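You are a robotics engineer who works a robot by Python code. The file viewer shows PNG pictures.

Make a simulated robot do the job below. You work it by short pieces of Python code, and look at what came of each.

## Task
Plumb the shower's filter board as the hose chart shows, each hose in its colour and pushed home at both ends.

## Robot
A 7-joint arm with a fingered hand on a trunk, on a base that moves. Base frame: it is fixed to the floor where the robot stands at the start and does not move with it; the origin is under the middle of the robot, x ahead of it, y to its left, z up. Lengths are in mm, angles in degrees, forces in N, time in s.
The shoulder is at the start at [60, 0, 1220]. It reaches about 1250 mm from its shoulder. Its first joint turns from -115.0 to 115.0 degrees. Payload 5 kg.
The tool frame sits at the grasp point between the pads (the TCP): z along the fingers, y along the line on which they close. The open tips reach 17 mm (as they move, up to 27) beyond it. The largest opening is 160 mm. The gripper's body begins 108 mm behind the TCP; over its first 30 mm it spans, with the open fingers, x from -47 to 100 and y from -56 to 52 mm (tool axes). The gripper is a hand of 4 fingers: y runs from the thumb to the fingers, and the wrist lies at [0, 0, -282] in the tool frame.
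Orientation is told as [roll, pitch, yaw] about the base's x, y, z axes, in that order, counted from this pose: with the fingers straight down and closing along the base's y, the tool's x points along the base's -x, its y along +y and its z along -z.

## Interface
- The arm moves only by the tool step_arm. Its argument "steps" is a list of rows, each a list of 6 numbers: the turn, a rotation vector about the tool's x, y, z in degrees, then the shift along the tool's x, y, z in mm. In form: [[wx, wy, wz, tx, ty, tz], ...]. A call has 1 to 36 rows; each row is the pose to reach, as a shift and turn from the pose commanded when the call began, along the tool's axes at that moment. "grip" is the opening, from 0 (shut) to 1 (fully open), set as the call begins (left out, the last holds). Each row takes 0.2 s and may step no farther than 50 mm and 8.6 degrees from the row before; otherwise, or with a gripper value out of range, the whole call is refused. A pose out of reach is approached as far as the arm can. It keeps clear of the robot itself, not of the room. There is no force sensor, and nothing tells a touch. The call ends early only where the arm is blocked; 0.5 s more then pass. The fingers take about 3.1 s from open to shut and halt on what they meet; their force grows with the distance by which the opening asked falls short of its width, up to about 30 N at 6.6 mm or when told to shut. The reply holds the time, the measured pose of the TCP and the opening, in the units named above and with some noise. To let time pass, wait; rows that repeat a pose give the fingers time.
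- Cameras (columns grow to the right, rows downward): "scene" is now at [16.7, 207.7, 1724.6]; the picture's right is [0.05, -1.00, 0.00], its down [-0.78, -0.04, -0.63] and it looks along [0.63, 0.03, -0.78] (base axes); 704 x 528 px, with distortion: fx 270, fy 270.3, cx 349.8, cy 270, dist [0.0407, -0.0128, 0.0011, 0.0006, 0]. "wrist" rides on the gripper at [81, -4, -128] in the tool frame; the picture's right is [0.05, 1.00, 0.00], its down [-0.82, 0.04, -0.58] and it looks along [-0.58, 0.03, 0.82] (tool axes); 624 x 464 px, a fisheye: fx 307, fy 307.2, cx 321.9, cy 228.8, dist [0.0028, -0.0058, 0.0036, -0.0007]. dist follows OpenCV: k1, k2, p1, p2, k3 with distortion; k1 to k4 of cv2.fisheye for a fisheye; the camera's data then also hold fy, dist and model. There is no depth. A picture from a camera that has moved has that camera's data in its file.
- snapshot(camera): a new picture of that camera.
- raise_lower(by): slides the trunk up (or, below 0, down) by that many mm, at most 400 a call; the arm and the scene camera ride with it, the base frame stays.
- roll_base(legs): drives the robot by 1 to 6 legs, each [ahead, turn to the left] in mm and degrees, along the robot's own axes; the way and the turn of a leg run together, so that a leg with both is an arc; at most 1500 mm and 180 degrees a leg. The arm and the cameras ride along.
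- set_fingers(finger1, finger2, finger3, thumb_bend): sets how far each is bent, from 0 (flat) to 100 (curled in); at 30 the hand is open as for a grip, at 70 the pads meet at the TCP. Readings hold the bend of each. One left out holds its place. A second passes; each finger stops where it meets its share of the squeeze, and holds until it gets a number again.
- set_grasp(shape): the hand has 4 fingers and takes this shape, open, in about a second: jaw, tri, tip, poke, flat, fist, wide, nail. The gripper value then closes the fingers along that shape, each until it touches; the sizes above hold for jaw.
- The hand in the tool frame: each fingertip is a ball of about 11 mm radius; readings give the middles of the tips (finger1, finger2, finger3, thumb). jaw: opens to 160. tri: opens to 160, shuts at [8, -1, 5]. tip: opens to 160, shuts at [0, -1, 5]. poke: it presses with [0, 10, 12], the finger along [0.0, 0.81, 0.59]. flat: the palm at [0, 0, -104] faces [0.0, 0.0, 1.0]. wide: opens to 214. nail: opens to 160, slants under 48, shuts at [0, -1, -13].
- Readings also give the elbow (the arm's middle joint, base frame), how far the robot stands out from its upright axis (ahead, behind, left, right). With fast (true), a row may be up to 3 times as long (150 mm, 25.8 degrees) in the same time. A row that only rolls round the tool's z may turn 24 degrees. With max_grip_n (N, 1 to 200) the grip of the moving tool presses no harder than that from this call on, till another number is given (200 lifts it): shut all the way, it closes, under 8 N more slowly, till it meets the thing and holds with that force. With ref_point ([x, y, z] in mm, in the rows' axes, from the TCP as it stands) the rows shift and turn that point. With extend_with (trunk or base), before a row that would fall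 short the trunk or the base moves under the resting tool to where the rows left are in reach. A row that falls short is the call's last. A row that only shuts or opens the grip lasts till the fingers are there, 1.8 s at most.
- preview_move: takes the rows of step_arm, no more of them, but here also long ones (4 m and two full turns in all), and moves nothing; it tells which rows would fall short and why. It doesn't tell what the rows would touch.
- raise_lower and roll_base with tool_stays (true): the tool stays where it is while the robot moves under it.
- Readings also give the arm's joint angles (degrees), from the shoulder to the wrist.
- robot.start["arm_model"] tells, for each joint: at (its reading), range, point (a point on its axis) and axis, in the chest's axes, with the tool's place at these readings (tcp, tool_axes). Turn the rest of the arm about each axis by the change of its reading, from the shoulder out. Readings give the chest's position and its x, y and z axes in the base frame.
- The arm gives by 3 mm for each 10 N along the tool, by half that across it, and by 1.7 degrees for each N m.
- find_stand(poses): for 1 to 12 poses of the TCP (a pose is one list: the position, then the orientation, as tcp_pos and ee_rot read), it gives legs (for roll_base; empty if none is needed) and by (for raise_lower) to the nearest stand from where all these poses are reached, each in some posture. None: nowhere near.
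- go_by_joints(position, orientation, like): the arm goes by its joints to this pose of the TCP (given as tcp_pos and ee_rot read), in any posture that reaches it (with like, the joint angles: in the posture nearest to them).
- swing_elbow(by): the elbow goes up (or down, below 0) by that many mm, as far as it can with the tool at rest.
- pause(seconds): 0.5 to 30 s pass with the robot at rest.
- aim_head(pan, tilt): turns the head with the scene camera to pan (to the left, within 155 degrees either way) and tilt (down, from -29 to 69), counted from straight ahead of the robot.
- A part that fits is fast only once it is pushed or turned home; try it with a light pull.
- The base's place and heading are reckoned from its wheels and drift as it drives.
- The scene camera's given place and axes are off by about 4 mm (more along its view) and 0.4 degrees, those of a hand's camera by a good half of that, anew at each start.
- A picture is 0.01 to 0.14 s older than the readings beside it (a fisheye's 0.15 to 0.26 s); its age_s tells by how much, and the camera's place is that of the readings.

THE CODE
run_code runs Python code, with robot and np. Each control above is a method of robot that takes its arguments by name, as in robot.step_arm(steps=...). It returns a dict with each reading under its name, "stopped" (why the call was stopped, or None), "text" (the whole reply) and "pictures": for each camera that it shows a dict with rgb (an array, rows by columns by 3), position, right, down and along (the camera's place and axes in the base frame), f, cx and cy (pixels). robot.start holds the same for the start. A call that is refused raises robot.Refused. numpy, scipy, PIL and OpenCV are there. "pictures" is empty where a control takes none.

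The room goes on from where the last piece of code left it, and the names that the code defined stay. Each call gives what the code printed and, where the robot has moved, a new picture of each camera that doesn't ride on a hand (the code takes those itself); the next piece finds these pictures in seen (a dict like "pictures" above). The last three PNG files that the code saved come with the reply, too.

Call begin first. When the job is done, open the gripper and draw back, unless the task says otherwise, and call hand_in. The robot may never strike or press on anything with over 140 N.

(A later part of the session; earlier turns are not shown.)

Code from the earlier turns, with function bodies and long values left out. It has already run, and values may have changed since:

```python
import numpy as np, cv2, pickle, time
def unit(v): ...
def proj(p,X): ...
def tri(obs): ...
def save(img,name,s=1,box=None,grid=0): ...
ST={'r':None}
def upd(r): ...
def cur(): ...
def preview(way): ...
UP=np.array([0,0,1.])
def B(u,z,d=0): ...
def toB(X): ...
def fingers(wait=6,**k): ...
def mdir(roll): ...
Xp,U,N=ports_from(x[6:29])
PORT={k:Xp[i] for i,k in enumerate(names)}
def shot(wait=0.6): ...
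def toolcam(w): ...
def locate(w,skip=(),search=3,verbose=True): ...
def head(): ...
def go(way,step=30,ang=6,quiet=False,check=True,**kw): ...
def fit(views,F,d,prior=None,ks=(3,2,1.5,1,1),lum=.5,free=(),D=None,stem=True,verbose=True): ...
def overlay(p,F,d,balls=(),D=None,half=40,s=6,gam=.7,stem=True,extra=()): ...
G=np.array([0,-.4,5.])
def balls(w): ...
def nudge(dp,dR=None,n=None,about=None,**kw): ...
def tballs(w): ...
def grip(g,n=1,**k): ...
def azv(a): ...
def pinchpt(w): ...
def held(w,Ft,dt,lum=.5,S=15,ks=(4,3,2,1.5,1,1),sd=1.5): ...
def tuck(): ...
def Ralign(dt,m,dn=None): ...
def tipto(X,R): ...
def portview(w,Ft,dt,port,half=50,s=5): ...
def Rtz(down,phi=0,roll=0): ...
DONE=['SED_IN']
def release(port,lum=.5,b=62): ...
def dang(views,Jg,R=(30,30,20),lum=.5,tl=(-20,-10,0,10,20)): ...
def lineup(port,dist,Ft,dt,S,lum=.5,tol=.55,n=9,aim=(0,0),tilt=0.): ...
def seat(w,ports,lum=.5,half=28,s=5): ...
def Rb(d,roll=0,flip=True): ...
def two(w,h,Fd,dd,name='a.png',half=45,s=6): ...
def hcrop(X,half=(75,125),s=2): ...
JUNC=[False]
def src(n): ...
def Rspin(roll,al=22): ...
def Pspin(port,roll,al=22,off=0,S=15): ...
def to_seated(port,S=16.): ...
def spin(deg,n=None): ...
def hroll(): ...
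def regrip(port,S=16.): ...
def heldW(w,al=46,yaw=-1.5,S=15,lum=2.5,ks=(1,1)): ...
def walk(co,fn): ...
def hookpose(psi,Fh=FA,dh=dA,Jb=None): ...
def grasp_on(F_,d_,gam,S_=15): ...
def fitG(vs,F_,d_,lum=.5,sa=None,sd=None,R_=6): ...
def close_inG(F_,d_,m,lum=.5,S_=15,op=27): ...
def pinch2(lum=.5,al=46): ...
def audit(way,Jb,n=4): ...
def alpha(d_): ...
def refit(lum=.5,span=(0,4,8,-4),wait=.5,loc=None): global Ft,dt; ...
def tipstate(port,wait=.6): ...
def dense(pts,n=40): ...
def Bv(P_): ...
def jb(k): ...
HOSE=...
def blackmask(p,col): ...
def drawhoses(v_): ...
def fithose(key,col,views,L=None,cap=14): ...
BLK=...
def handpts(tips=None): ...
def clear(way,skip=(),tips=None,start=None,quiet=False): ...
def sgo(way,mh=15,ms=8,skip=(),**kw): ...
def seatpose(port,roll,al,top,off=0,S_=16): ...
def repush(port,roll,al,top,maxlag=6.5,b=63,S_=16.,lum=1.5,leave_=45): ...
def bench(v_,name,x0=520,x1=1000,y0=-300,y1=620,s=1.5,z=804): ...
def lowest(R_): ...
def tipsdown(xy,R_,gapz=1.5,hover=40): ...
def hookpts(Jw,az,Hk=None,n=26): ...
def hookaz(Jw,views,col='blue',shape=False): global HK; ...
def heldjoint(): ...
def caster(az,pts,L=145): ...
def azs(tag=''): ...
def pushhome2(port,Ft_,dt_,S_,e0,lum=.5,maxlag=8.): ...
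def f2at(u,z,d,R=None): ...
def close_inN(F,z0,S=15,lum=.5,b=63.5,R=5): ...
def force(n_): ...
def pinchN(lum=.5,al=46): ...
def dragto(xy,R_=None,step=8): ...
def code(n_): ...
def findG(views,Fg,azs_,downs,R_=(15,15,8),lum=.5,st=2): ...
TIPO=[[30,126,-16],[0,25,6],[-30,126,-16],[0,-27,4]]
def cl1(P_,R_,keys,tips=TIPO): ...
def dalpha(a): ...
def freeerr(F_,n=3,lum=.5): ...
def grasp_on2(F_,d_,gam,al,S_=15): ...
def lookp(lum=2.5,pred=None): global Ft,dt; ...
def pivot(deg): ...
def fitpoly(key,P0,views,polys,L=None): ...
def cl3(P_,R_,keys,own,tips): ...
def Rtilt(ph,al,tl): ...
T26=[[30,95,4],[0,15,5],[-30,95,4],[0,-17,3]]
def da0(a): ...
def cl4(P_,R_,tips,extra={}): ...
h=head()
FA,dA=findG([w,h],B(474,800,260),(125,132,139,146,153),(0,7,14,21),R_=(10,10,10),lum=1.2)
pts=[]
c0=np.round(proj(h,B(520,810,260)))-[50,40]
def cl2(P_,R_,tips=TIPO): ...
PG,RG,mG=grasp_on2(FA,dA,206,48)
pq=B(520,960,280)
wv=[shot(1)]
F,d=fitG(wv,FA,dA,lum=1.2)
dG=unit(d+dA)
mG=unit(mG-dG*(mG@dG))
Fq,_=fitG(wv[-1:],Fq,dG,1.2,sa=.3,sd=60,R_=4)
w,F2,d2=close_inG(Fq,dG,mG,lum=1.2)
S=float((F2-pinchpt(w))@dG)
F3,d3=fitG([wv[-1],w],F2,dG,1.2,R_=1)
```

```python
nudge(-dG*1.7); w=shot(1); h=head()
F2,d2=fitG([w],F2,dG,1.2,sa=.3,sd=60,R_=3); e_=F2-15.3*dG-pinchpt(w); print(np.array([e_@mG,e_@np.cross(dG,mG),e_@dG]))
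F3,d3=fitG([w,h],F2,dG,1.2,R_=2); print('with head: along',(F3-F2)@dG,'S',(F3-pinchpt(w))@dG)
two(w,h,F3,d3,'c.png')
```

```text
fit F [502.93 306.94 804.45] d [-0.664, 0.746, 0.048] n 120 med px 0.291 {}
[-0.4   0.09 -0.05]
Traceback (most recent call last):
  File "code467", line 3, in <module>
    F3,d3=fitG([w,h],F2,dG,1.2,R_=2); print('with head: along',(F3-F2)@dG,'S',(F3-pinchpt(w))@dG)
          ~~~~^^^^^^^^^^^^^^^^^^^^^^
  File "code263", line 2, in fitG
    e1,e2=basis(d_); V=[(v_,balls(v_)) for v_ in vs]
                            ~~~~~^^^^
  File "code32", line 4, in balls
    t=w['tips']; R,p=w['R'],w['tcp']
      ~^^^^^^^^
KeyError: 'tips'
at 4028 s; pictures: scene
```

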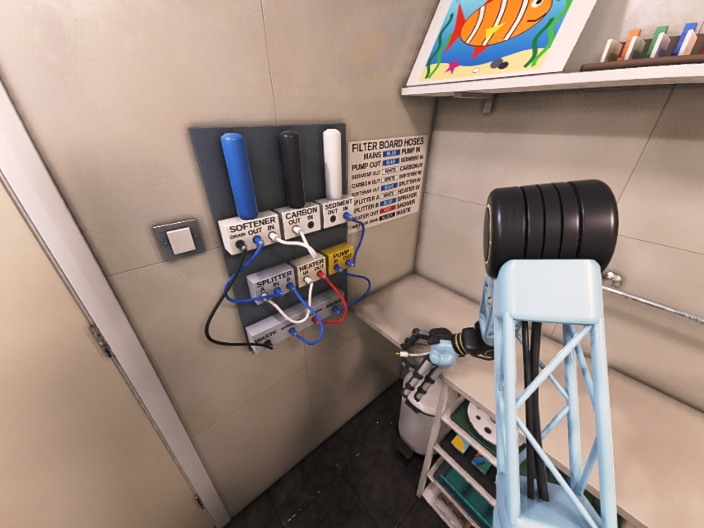

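```python
F3,d3,_=fit([(w,balls(w)),(h,balls(w))],F2,dG,lum=1.2,ks=(1.5,1,1),prior=lambda F_,d_:np.r_[(d_-dG)*60]); print('with head: along',(F3-F2)@dG,'S',(F3-pinchpt(w))@dG)
im=overlay(h,F3,d3,balls(w),half=22,s=14)
c0=np.round(proj(h,F3-10*d3))
save(im,'c.png'); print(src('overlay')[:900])
```

```text
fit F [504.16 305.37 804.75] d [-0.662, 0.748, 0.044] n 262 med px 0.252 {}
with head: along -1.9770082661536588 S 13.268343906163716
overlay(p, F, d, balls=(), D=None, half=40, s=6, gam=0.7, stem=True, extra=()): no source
at 4028 s; pictures: c.png
```

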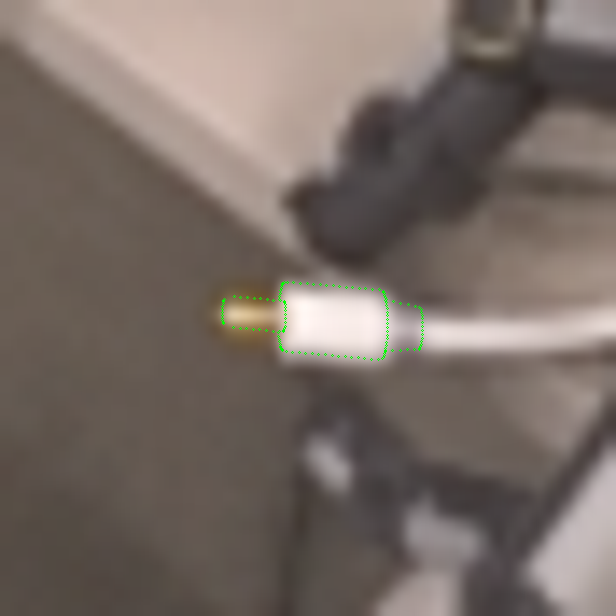

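```python
nudge(-dG*1.6); w=shot(1)
F2,d2=fitG([w],F3,dG,1.2,sa=.3,sd=60,R_=3); e_=F2-15.*dG-pinchpt(w); print(np.array([e_@mG,e_@np.cross(dG,mG),e_@dG]))
if abs(e_@mG)>.7: nudge(mG*(e_@mG)*.7); w=shot(1); F2,d2=fitG([w],F3,dG,1.2,sa=.3,sd=60,R_=3); e_=F2-15.*dG-pinchpt(w); print(np.array([e_@mG,e_@np.cross(dG,mG),e_@dG]))
S=float(15+e_@dG); print(S)
w,Ft,dt=pinch2(2.5,al=49); ims=[overlay(toolcam(w),Ft,dt,tballs(w),half=40,s=5)]; h=head(); imh=overlay(h,w['tcp']+w['R']@Ft,w['R']@dt,balls(w),half=22,s=12)
save(np.hstack([cv2.resize(ims[0],imh.shape[1::-1]),imh]),'b.png')
```

```text
fit F [504.76 306.02 804.57] d [-0.661, 0.749, 0.044] n 120 med px 0.284 {}
[-0.78  0.1   1.23]
fit F [504.77 306.05 804.64] d [-0.659, 0.751, 0.041] n 120 med px 0.272 {}
[0.4  0.55 0.57]
15.572394914163548
tip 11.2 [17.0, 69.0, 15.0, 67.0] [[29.9, 104.8, 0.2], [0.2, 12.5, 5.4], [-29.5, 107.9, -2.2], [-0.1, -16.6, 2.7]]
fit F [-11.91  -3.08  13.8 ] d [-0.752, -0.058, 0.657] n 62 med px 0.444 {}
   alpha 48.9 yaw -3.3 s -15.5 off [-0.35 -1.34 -0.52] gap 29.2 tip [-22.43  -3.89  23.  ]
at 4037 s; pictures: scene, b.png
```

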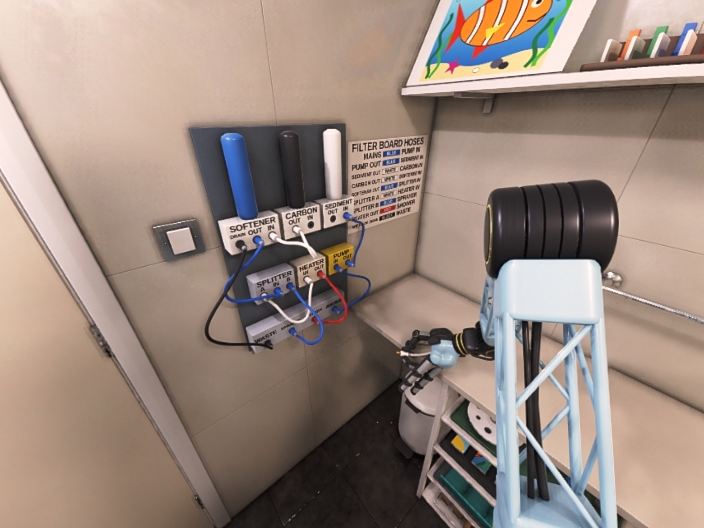

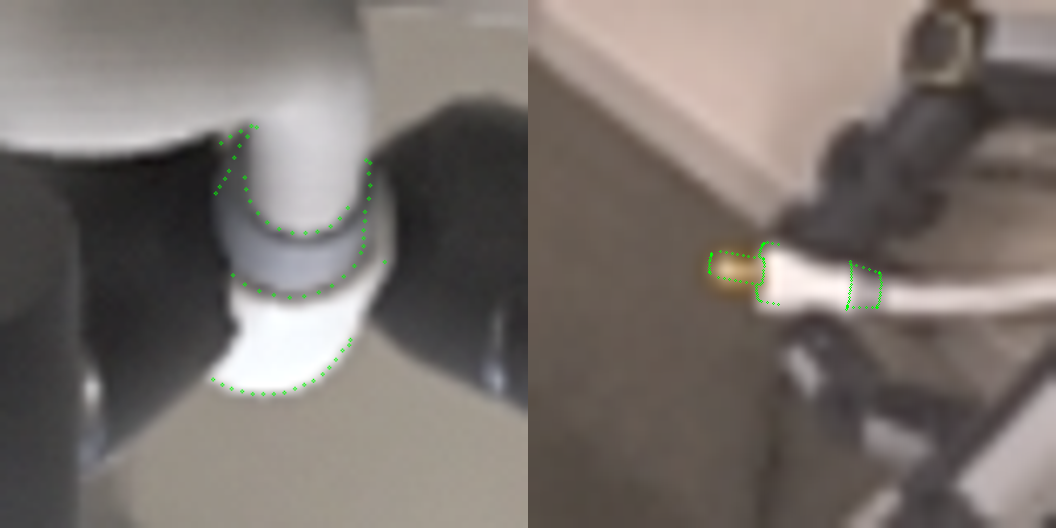

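```python
ims=[]; p0,Rg=cur()
go([(p0+UP*30+U*5,Rg),(p0+UP*70+U*45,Rg)],step=8,quiet=True); fingers(finger1=0); tuck(); w=refit(2.5); ims.append(overlay(toolcam(w),Ft,dt,tballs(w),half=40,s=5))
go([(p0+UP*200+U*90,Rg)],step=10,quiet=True); w=refit(2.5,wait=1); ims.append(overlay(toolcam(w),Ft,dt,tballs(w),half=40,s=5))
save(np.hstack(ims),'b.png'); save(w['rgb'],'a.png',1.2); print(ST['r']['joint angles']); HOSE.pop('w2')
```

```text
fingers 130.3 [1.0, 69.0, 100.0, 67.0] [[30.9, 124.3, -13.6], [-0.1, 13.4, 6.2], [-29.6, -25.3, -52.1], [0.1, -15.7, 2.6]]
t 4053.5 alpha 55.4 yaw -3.4 nose up 11.3 s 16.0 gap 31.4 [10.2, 10.5, 10.7, 10.0]
t 4059.0 alpha 56.5 yaw -3.4 nose up 12.3 s 15.5 gap 31.4 [10.8, 10.9, 10.9, 10.5]
[3.2, 21.4, -24.2, 105.4, 65.6, 71.2, 115.8]
at 4059 s; pictures: scene, b.png, a.png
```

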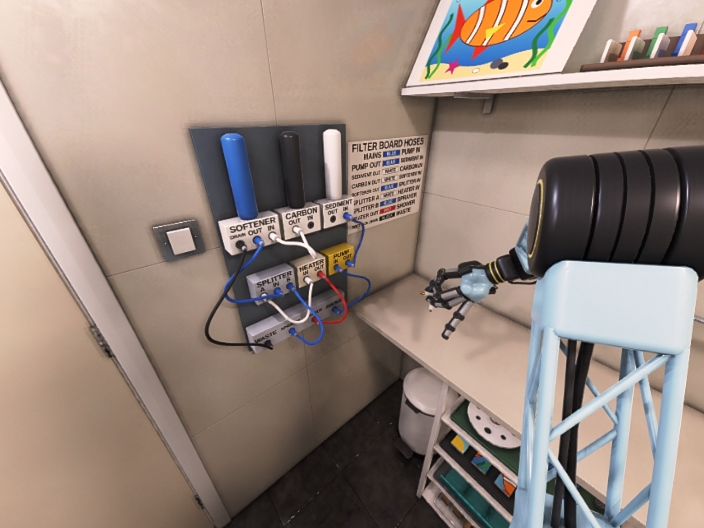

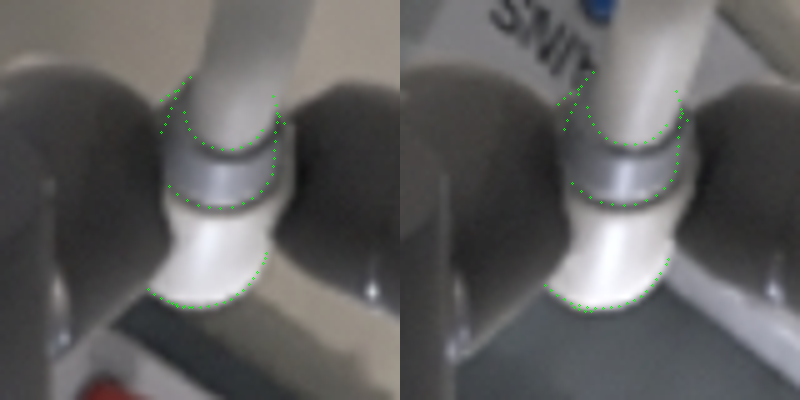

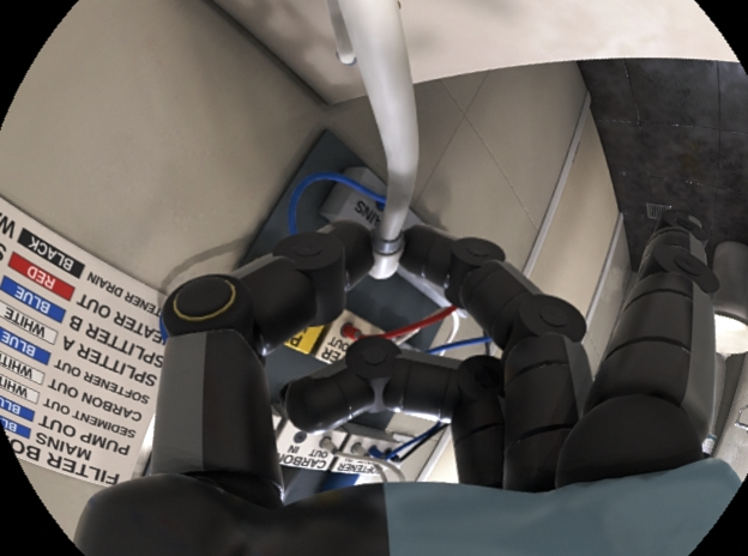

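```python
p1=B(575,1020,260)
go([(p1,Rb(azv(325),0,True))],step=15,ang=5,quiet=True)
for a in (40,120,195,266): go([(p1,Rb(azv(a),0,True))],step=15,ang=6.5,quiet=True)
SWIVEL[0]=True
w=refit(2.5,wait=.6)
port='CARB_IN'; roll=20
Ri=Ralign(dt,mdir(roll)); tipt=Ft+14*dt
way=[(B(460,1210,220),Rtz(72,0)),(B(390,1250,170),Ralign(dt,mdir(14))),(B(345,1240,120),Ri)]
clear(way); print(preview(way)[:100])
for r_ in (15,20,25):
    R_=Ralign(dt,mdir(r_)); print(r_,end=''); clear([(tipto(PORT[port]+N*14,R_),R_)],start=(tipto(PORT[port]-N*80,R_),R_))
sgo(way,step=15,ang=5)
w=refit(2.5,wait=1); save(w['rgb'],'a.png',1.2); save(hcrop(B(340,1180,130),(70,60),5),'b.png'); save(overlay(toolcam(w),Ft,dt,tballs(w),half=36,s=7,gam=.8),'c.png')
```

```text
t 4078.4 alpha 49.8 yaw -2.2 nose up -40.2 s 15.6 gap 31.4 [7.9, 7.9, 7.1, 8.9]
  leg 0 (129, 'f1', 'w1', [334.0, 1216.0, 254.0]) (192, 'f3', 'top', [460.0, 1255.0, 204.0])
  leg 1 (79, 'f1', 'w1', [266.0, 1269.0, 209.0]) (154, 'thumb', 'top', [407.0, 1244.0, 167.0])
  leg 2 (43, 'f1', 'w1', [224.0, 1272.0, 159.0]) (104, 'thumb', 'top', [361.0, 1232.0, 117.0])
every row is in reach
fingertips at the last pose, as now bent (base frame): [[257.0, 423.0, 1272.0]
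15  leg 0 (4, 'f1', 'w1', [204.0, 1244.0, 76.0]) (3, 'thumb', 'top', [344.0, 1216.0, 16.0])
20  leg 0 (9, 'f2', 'plug CARB_OUT', [299.0, 1240.0, 26.0]) (3, 'thumb', 'top', [344.0, 1215.0, 16.0])
25  leg 0 (12, 'f2', 'plug CARB_OUT', [307.0, 1233.0, 21.0]) (3, 'thumb', 'top', [343.0, 1213.0, 16.0])
t 4086.6 alpha 47.2 yaw -0.9 nose up -1.6 s 15.6 gap 31.4 [9.8, 10.9, 10.9, 11.3]
at 4087 s; pictures: scene, a.png, b.png, c.png
```

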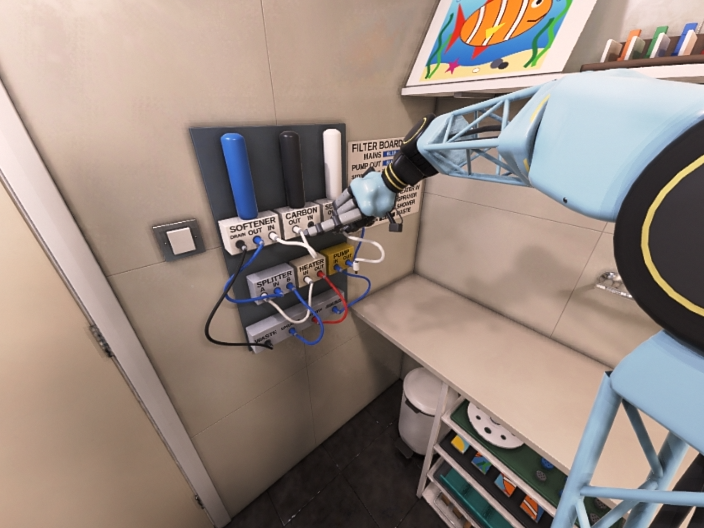

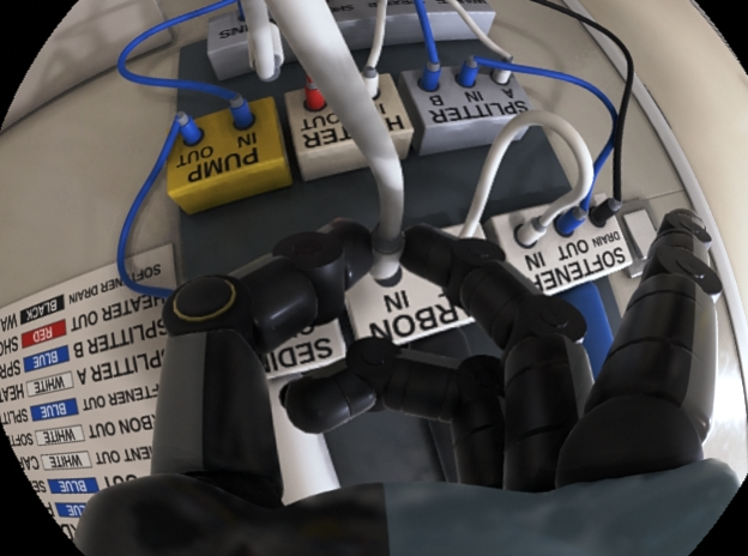

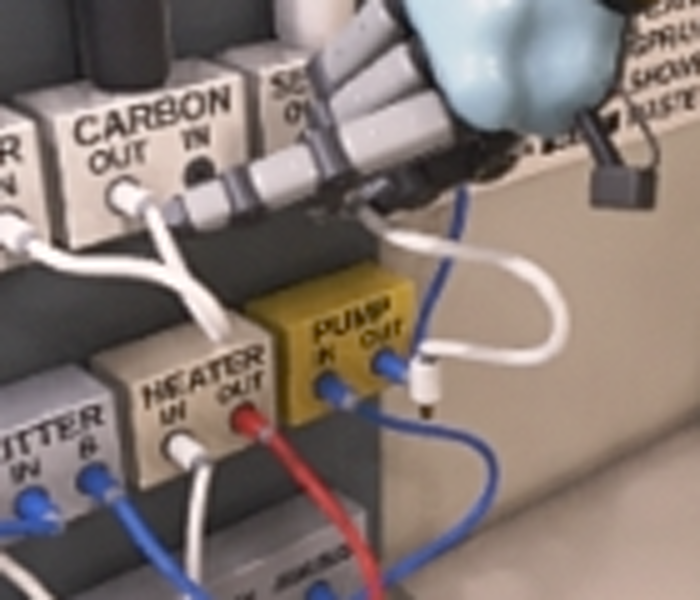

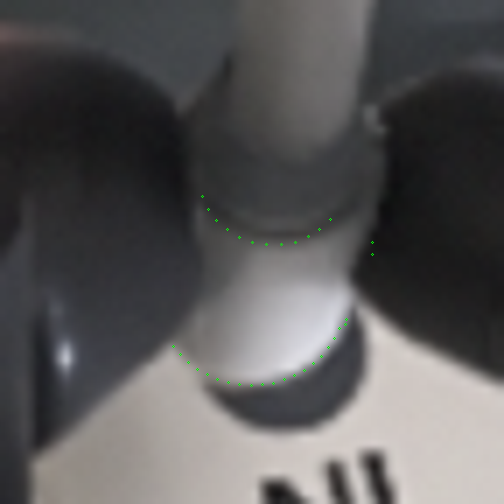

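```python
roll=21; Ri=Ralign(dt,mdir(roll)); tipt=Ft+14*dt
sgo([(tipto(PORT[port]-N*55+UP*6,Ri),Ri),(tipto(PORT[port]-N*22,Ri),Ri)],step=10,mh=8)
w=shot(1); tc=toolcam(w); ims=[]; res=[]
for junc,al,yw in ((False,46,-2),(False,54,-2),(False,60,-2),(True,50,-2)):
    JUNC[0]=junc; F_,d_=heldW(w,al,yaw=yw,S=S,lum=2.5,ks=(1.2,1,1)); res.append((F_,d_)); ims.append(overlay(tc,F_,d_,tballs(w),half=30,s=7,gam=.6))
JUNC[0]=False
save(np.hstack(ims),'b.png'); save(w['rgb'],'a.png',10,(285,170,360,255),5)
```

```text
fit F [-12.76  -2.16  13.44] d [-0.775, -0.028, 0.632] n 32 med px 0.206 {}
   alpha 50.8 yaw -1.6 s -15.6 off [-0.9  -0.83 -1.14] gap 31.4 tip [-23.61  -2.55  22.28]
fit F [-12.64  -2.29  12.94] d [-0.846, -0.051, 0.531] n 38 med px 0.198 {}
   alpha 57.8 yaw -2.9 s -15.3 off [ 0.08 -0.61  0.07] gap 31.4 tip [-24.48  -2.99  20.38]
fit F [-12.64  -2.28  12.94] d [-0.845, -0.051, 0.532] n 38 med px 0.212 {}
   alpha 57.8 yaw -2.9 s -15.3 off [ 0.08 -0.6   0.07] gap 31.4 tip [-24.47  -2.99  20.38]
fit F [-12.9   -2.28  13.44] d [-0.775, -0.027, 0.631] n 47 med px 0.303 {}
   alpha 50.9 yaw -1.6 s -15.7 off [-0.95 -0.95 -1.21] gap 31.4 tip [-23.75  -2.66  22.27]
at 4091 s; pictures: scene, b.png, a.png
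```

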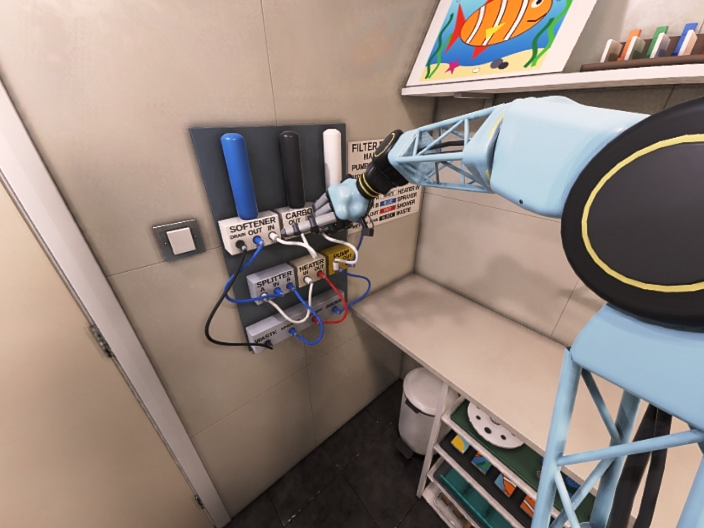

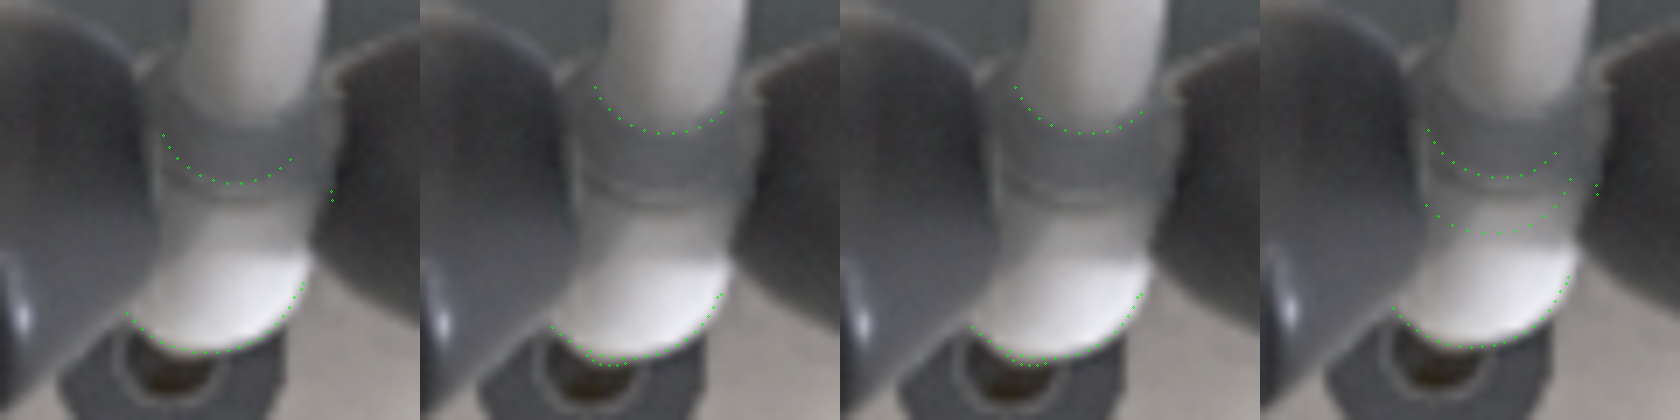

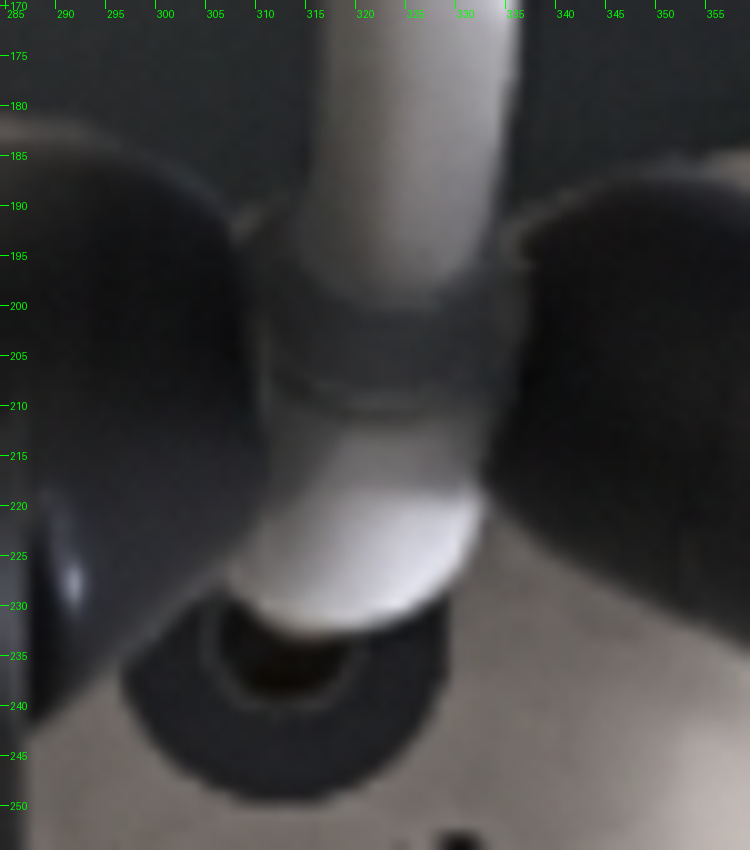

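```python
Ft,dt=res[1]; tipt=Ft+14*dt
Ri=Ralign(dt,mdir(roll))
go([(tipto(PORT[port]-N*14,Ri),Ri)],step=6,ang=2.5,quiet=True)
w=shot(); Ft,dt=held(w,Ft,dt,2.5,S,ks=(1.2,1,1),sd=.8)
w,Ft,dt,e=lineup(port,10,Ft,dt,S,lum=2.5,tol=1.); im1=portview(w,Ft,dt,port,half=40,s=6)
w,Ft,dt,e=lineup(port,3,Ft,dt,S,lum=2.5,aim=(0,.2),tol=.6); print(alpha(dt))
clear([(cur()[0]+N*17,cur()[1])])
save(np.hstack([im1,portview(w,Ft,dt,port,half=40,s=6)]),'b.png'); save(w['rgb'],'a.png',1.3)
```

```text
fit F [-12.66  -2.21  12.89] d [-0.843, -0.051, 0.536] n 38 med px 0.151 {}
   alpha 57.6 yaw -2.9 s -15.3 off [ 0.01 -0.54 -0.04] gap 31.4 tip [-24.46  -2.92  20.39]
  tip [ 1.09 -0.8  13.33] ang [-0.04 -0.33] ports 0.5 gap 31.4
  tip [ 0.01 -1.16  9.19] ang [-0.05 -0.16] ports 0.5 gap 31.4
  tip [-0.05  0.05  8.96] ang [-0.06 -0.27] ports 0.5 gap 31.4
  tip [-0.01  0.04  9.01] ang [ 0.01 -0.32] ports 0.5 gap 31.4
  tip [0.19 0.44 4.  ] ang [-0.17 -0.28] ports 0.5 gap 31.4
57.63997905474056
  leg 0 (13, 'f2', 'plug CARB_OUT', [308.0, 1234.0, 30.0]) (2, 'f3', 'top', [345.0, 1270.0, 14.0])
at 4098 s; pictures: scene, b.png, a.png
```

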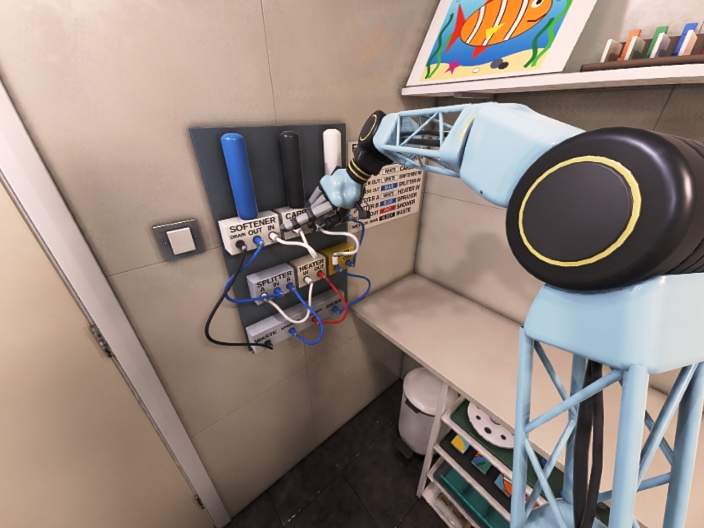

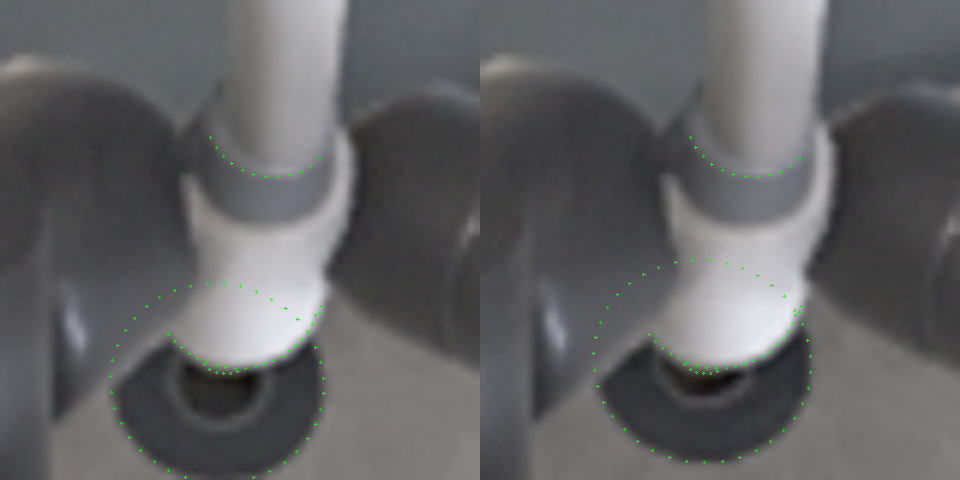

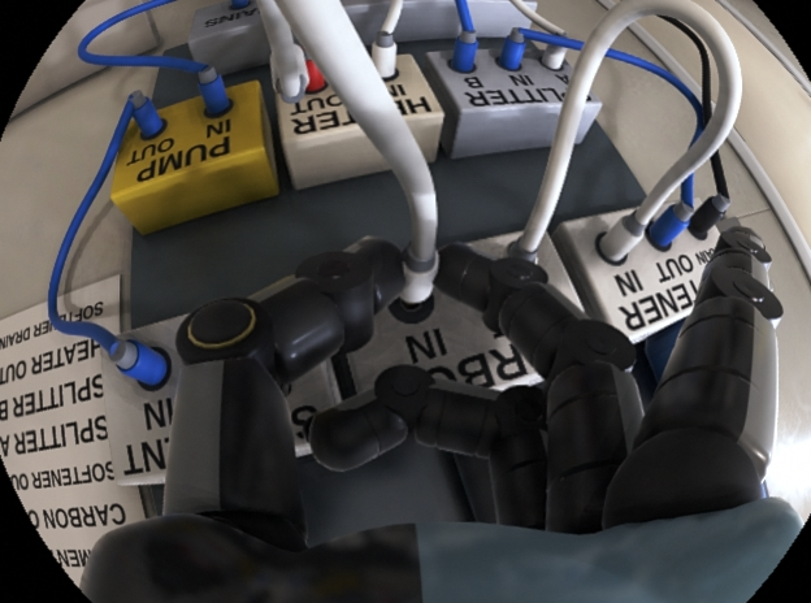

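```python
ims=[]
for k in range(3):
    nudge(N*3.5); w,e,an=lookp(); ims.append(portview(w,Ft,dt,port,half=40,s=4))
if e[2]<-4.5:
    for k in range(2):
        a0=alpha(dt); pivot(3); w,e,an=lookp(pred=a0-2.5); ims.append(portview(w,Ft,dt,port,half=40,s=4))
save(np.hstack(ims),'a.png')
```

```text
tip [ 0.08 -0.23  0.25] ang [-0.15 -0.41] alpha 57.5 gap 31.4 None
  tip [ 0.14  1.82 -2.96] ang [0.49 1.43] alpha 59.3 gap 31.4 None
  tip [-0.09  1.13 -5.21] ang [-0.11  0.66] alpha 58.6 gap 31.4 None
  tip [ 0.2   0.69 -6.4 ] ang [0.47 2.28] alpha 57.3 gap 31.4 None
  tip [ 0.28  1.46 -7.34] ang [0.35 2.89] alpha 55.0 gap 31.4 None
at 4105 s; pictures: scene, a.png
```

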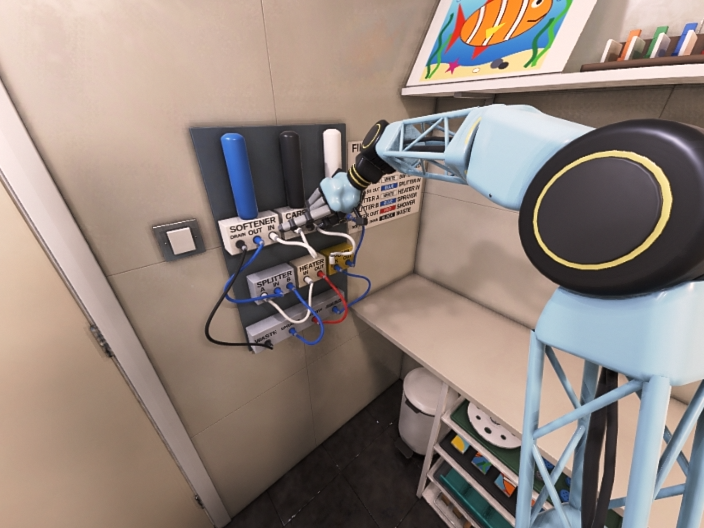

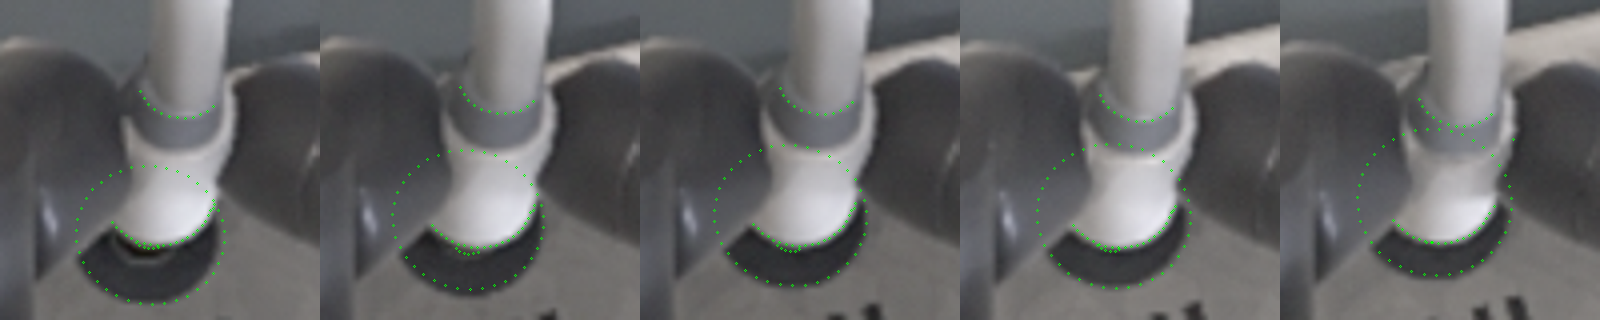

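```python
nudge(mdir(roll)*1.0); w,e,an=lookp(pred=alpha(dt)-1)
ok,w,Ft,dt,lag=pushhome2(port,Ft,dt,S,e[2],2.5); print(ok,lag); save(w['rgb'],'b.png',1.3)
```

```text
tip [ 0.2   1.48 -7.41] ang [0.04 2.99] alpha 55.0 gap 31.4 None
  cmd 3.0 lag 2.0 hand [ 0.12  2.33 -8.45] seen [-0.08  1.52 -8.64] ang [-0.22  1.64] gap 31.4 np None
  cmd 5.2 lag 3.0 hand [ 0.59  1.85 -9.59] seen [ 0.18  0.85 -9.79] ang [-0.57  1.24] gap 31.4 np None
  cmd 7.4 lag 4.7 hand [  1.68   2.56 -10.14] seen [  1.24   1.28 -10.34] ang [-0.5   0.66] gap 31.4 np None
  cmd 9.6 lag 4.9 hand [  1.39   1.91 -12.11] seen [  1.     0.35 -12.31] ang [-0.38  0.26] gap 31.4 np None
  cmd 11.8 lag 4.7 hand [  0.25   2.65 -14.49] seen [ -0.33   0.97 -14.69] ang [-0.71  0.13] gap 31.4 np None
  cmd 14.0 lag 6.5 hand [  0.72   2.11 -14.95] seen [  0.25   0.35 -15.12] ang [-0.31 -0.01] gap 31.4 np None
  cmd 16.2 lag 8.4 hand [  0.84   1.9  -15.24] seen [  0.23   0.34 -15.5 ] ang [-0.22  0.47] gap 32.3 np None
  cmd 6.0 lag -1.4 hand [  0.73   2.19 -14.86] seen [  0.45   1.2  -14.9 ] ang [-0.38  1.11] gap 31.0 np None
  pull test: fast 0.38
  cmd 13.5 lag 5.9 hand [  0.65   2.36 -14.94] seen [  0.16   1.23 -14.97] ang [-0.39  1.1 ] gap 31.0 np None
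True 5.916783866897853
at 4117 s; pictures: scene, a.png, b.png
```

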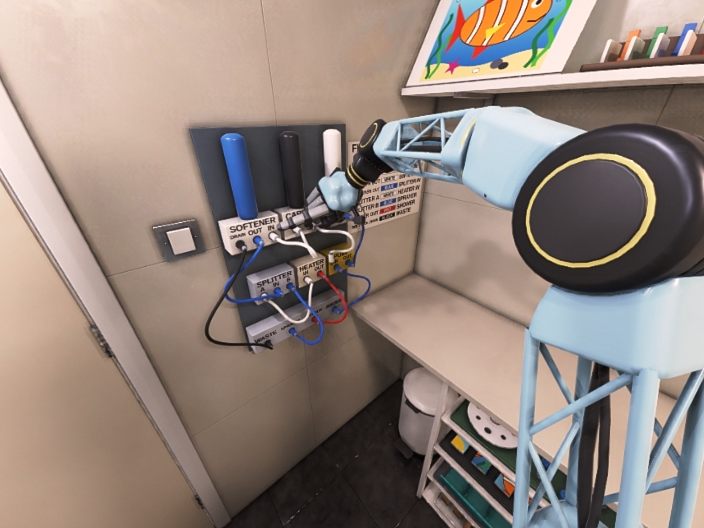

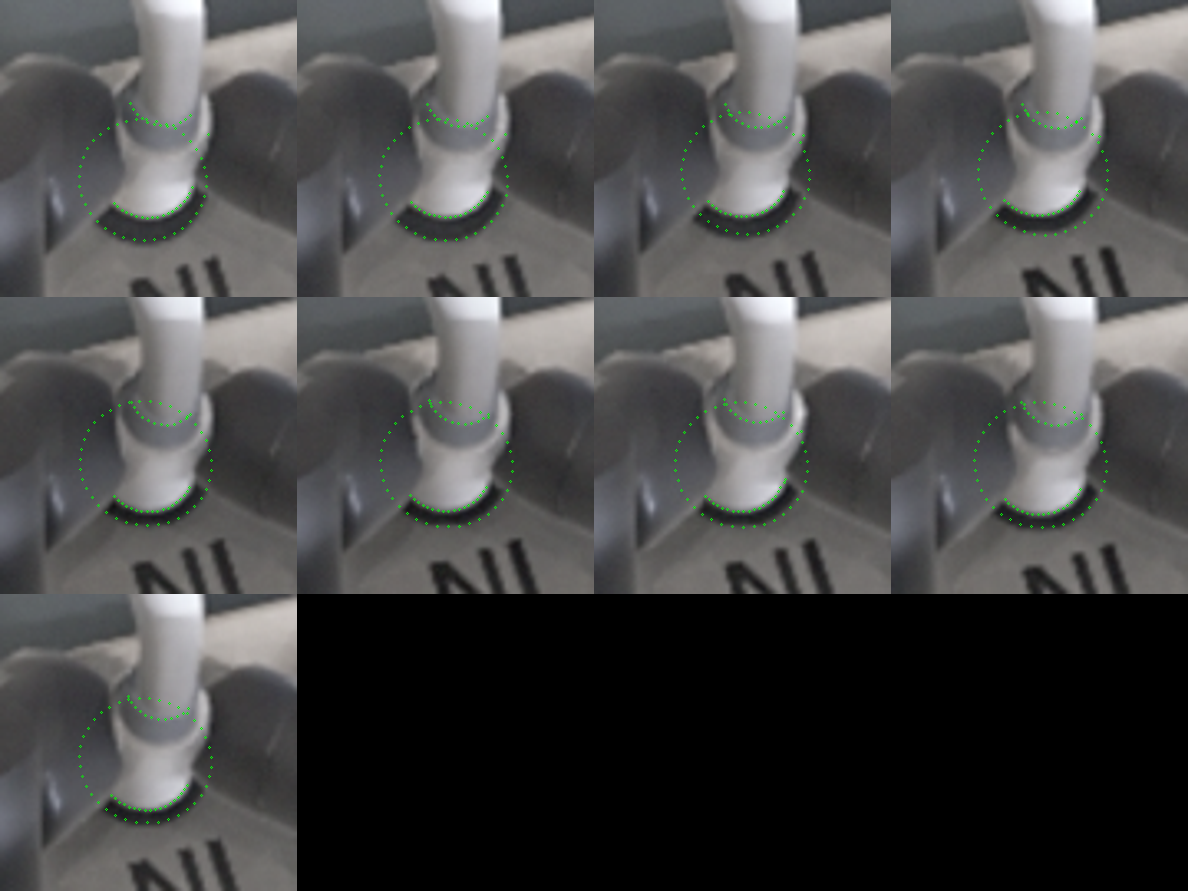

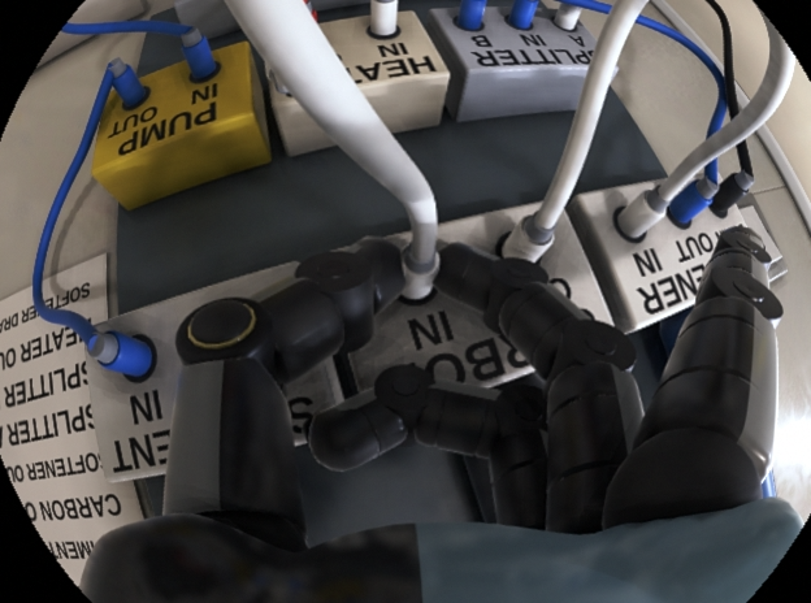

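```python
im=release(port,1.5,b=64)
nudge(mdir(roll)*16-N*4,n=4); nudge(mdir(roll)*12-N*14,n=3); nudge(-N*40+UP*15,n=4)
fingers(finger2=45,thumb_bend=45)
go([(B(385,1275,110),Rtz(58,5,0))],step=15,quiet=True); w0=locate(shot(1),skip=DONE); imS=seat(w0,['CARB_IN','CARB_OUT','SOFT_IN'],s=6)
go([(B(445,1245,150),Rtz(58,20,0))],step=15,quiet=True); w=locate(shot(1),skip=DONE); h=head()
save(np.hstack([w0['rgb'],w['rgb']]),'a.png',1.3,None,50); save(h['rgb'],'b.png',7,(280,205,380,295),10); save(imS,'c.png')
```

```text
seated front face [ 0.08  0.21 -6.34] ang [1.24 2.81]
ports 1 corr [-0.4   0.02 -0.04 -0.    0.01  0.02] res 0.007
CARB_IN front face [ 0.1  0.  -1.8] ang [2.9 2.7] view angle 30
CARB_OUT front face [ 0.1 -0.1 -5.8] ang [0.2 1.2] view angle 35
SOFT_IN front face [ 0.  -0.   2.5] ang [-0.7 -1. ] view angle 43
ports 1 corr [-1.05 -0.24 -0.13 -0.01  0.01  0.05] res 0.018
at 4130 s; pictures: scene, a.png, b.png, c.png
```

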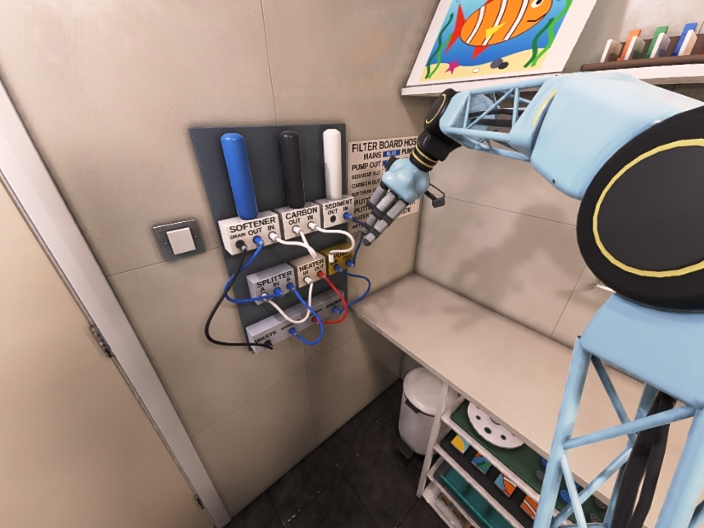

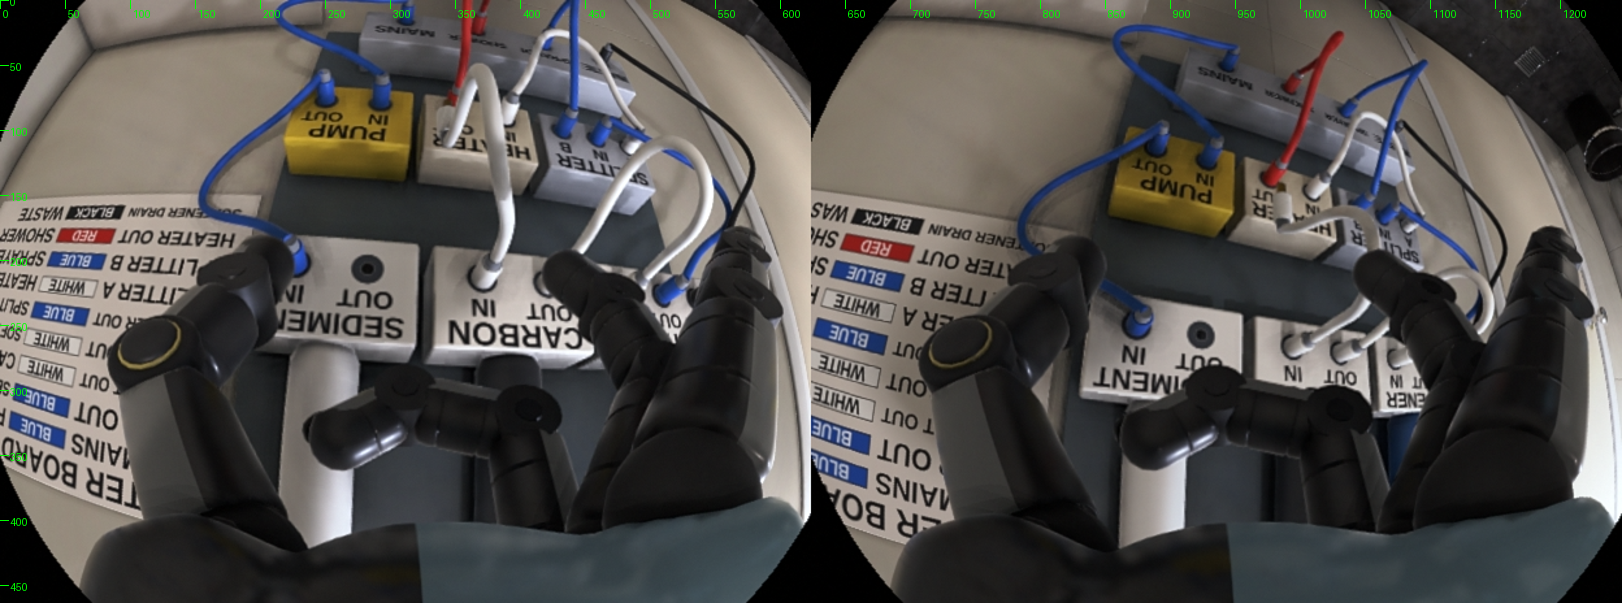

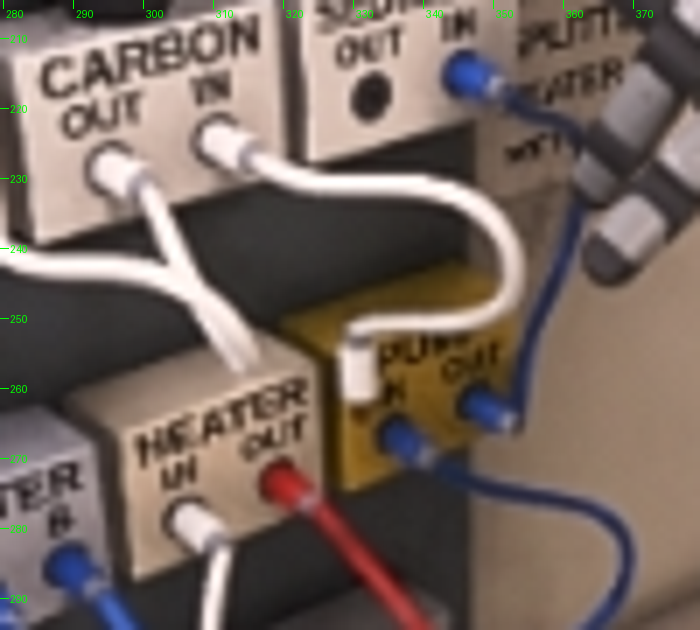

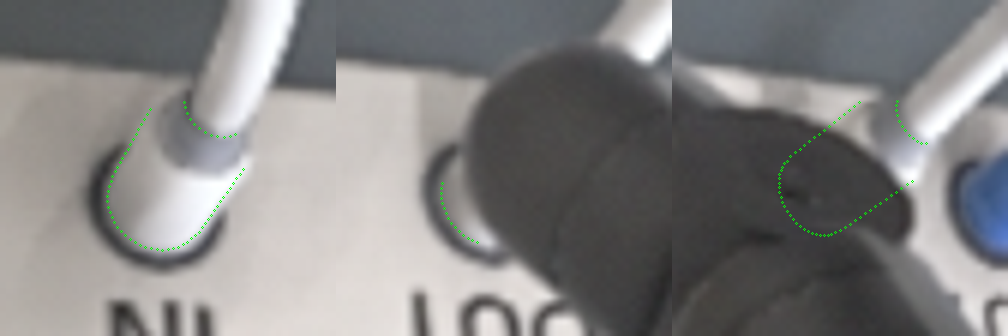

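```python
J,rr=tri([(w0,(342,106)),(w,(364,176)),(h,(330.5,252.3))]); print(toB(J),rr)
Fd,dd=dang([w0,w,h],J,R=(6,6,6),tl=(-10,0,10),lum=1.2); print(toB(Fd),dd)
jb_=toB(Fd-32*dd)
fitpoly('w2',[[329,1220,32],[329,1220,62],[338,1226,100],[352,1215,140],[358,1181,139],[358,1160,96],jb_],[w0,w,h],
 [[(379,202),(388,180),(388,150),(384,110),(379,70),(369,52),(358,68),(350,95),(343,108)],
  [(384,262),(405,250),(423,235),(436,215),(434,185),(422,166),(405,163),(385,170),(365,177)],
  [(316,227),(322,230),(332,230.5),(343,231.5),(350,236),(353,244),(349,250),(340,251),(331,251.5)]])
save(np.hstack([drawhoses(w0),drawhoses(w)]),'a.png',1.3)
save(np.hstack([overlay(v_,Fd,dd,balls(w),half=24,s=8) for v_ in (w0,w,h)]),'b.png')
for al,ph,tl in ((65,30,7.5),(64,24,6),(64,36,6),(62,30,7),(62,36,7),(58,36,7),(58,42,8),(55,42,8)):
    R_=Rtilt(ph,al,tl); P_=Fd+UP*15-R_@G; print(al,ph,tl,cl3(P_,R_,['w2','w1','red','blueS','blueM'],'w2',TIPO),cl3(P_,R_,[],'w2',T26))
```

```text
[ 361.58 1138.96   48.61] [2.44 2.01 0.37]
fit F [ 404.01  521.95 1109.13] d [-0.018, 0.009, -1.0] n 266 med px 0.298 {}
score 8.29 F [ 361.15 1109.13   47.83] joint [ 361.74 1141.12   48.07] d [-0.02 -0.01 -1.  ]
[ 361.15 1109.13   47.83] [-0.02  0.01 -1.  ]
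[[329.0, 1220.0, 32.0], [331.0, 1221.0, 61.0], [342.0, 1225.0, 92.0], [362.0, 1217.0, 146.0], [364.0, 1181.0, 138.0], [364.0, 1160.0, 92.0], [362.0, 1141.0, 48.0]] len 261 res 0.68
65 30 7.5 ['w2 5 thumb', 'w1 73 thumb', 'red 61 thumb', 'blueS 13 f1', 'blueM 67 f2', 'top 8 f1', 'mid 11 f3', 'wall 41 f1'] ['top 18 f1', 'mid 1 f3', 'wall 40 f1']
64 24 6 ['w2 2 palm', 'w1 67 thumb', 'red 61 thumb', 'blueS 15 f1', 'blueM 66 f2', 'top 14 f1', 'mid 19 f3', 'wall 51 f1'] ['top 23 f1', 'mid 10 f3', 'wall 47 f1']
64 36 6 ['w2 2 thumb', 'w1 77 thumb', 'red 62 thumb', 'blueS 13 f1', 'blueM 67 f2', 'top 8 f1', 'mid 6 f3', 'wall 29 f1'] ['top 17 f1', 'mid -6 f3', 'wall 32 f1']
62 30 7 ['w2 0 thumb', 'w1 72 thumb', 'red 61 thumb', 'blueS 12 f1', 'blueM 67 f2', 'top 8 f1', 'mid 12 f3', 'wall 39 f1'] ['top 18 f1', 'mid 2 f3', 'wall 39 f1']
62 36 7 ['w2 0 thumb', 'w1 76 thumb', 'red 62 thumb', 'blueS 11 f1', 'blueM 68 f2', 'top 5 f1', 'mid 9 f3', 'wall 28 f1'] ['top 15 f1', 'mid -4 f3', 'wall 31 f1']
58 36 7 ['w2 -6 thumb', 'w1 75 thumb', 'red 62 thumb', 'blueS 9 f1', 'blueM 68 f2', 'top 3 f1', 'mid 11 f3', 'wall 26 f1'] ['top 13 f1', 'mid -2 f3', 'wall 30 f1']
58 42 8 ['w2 -3 thumb', 'w1 79 thumb', 'red 62 thumb', 'blueS 8 f1', 'blueM 69 f2', 'top -1 f1', 'mid 14 f3', 'wall 17 f1'] ['top 9 f1', 'mid -1 f3', 'wall 24 f1']
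55 42 8 ['w2 -7 thumb', 'w1 78 thumb', 'red 62 thumb', 'blueS 7 f1', 'blueM 69 f2', 'top -4 f1', 'mid 15 f3', 'wall 15 f1'] ['top 8 f1', 'mid 0 f3', 'wall 23 f1']
at 4130 s; pictures: a.png, b.png
```

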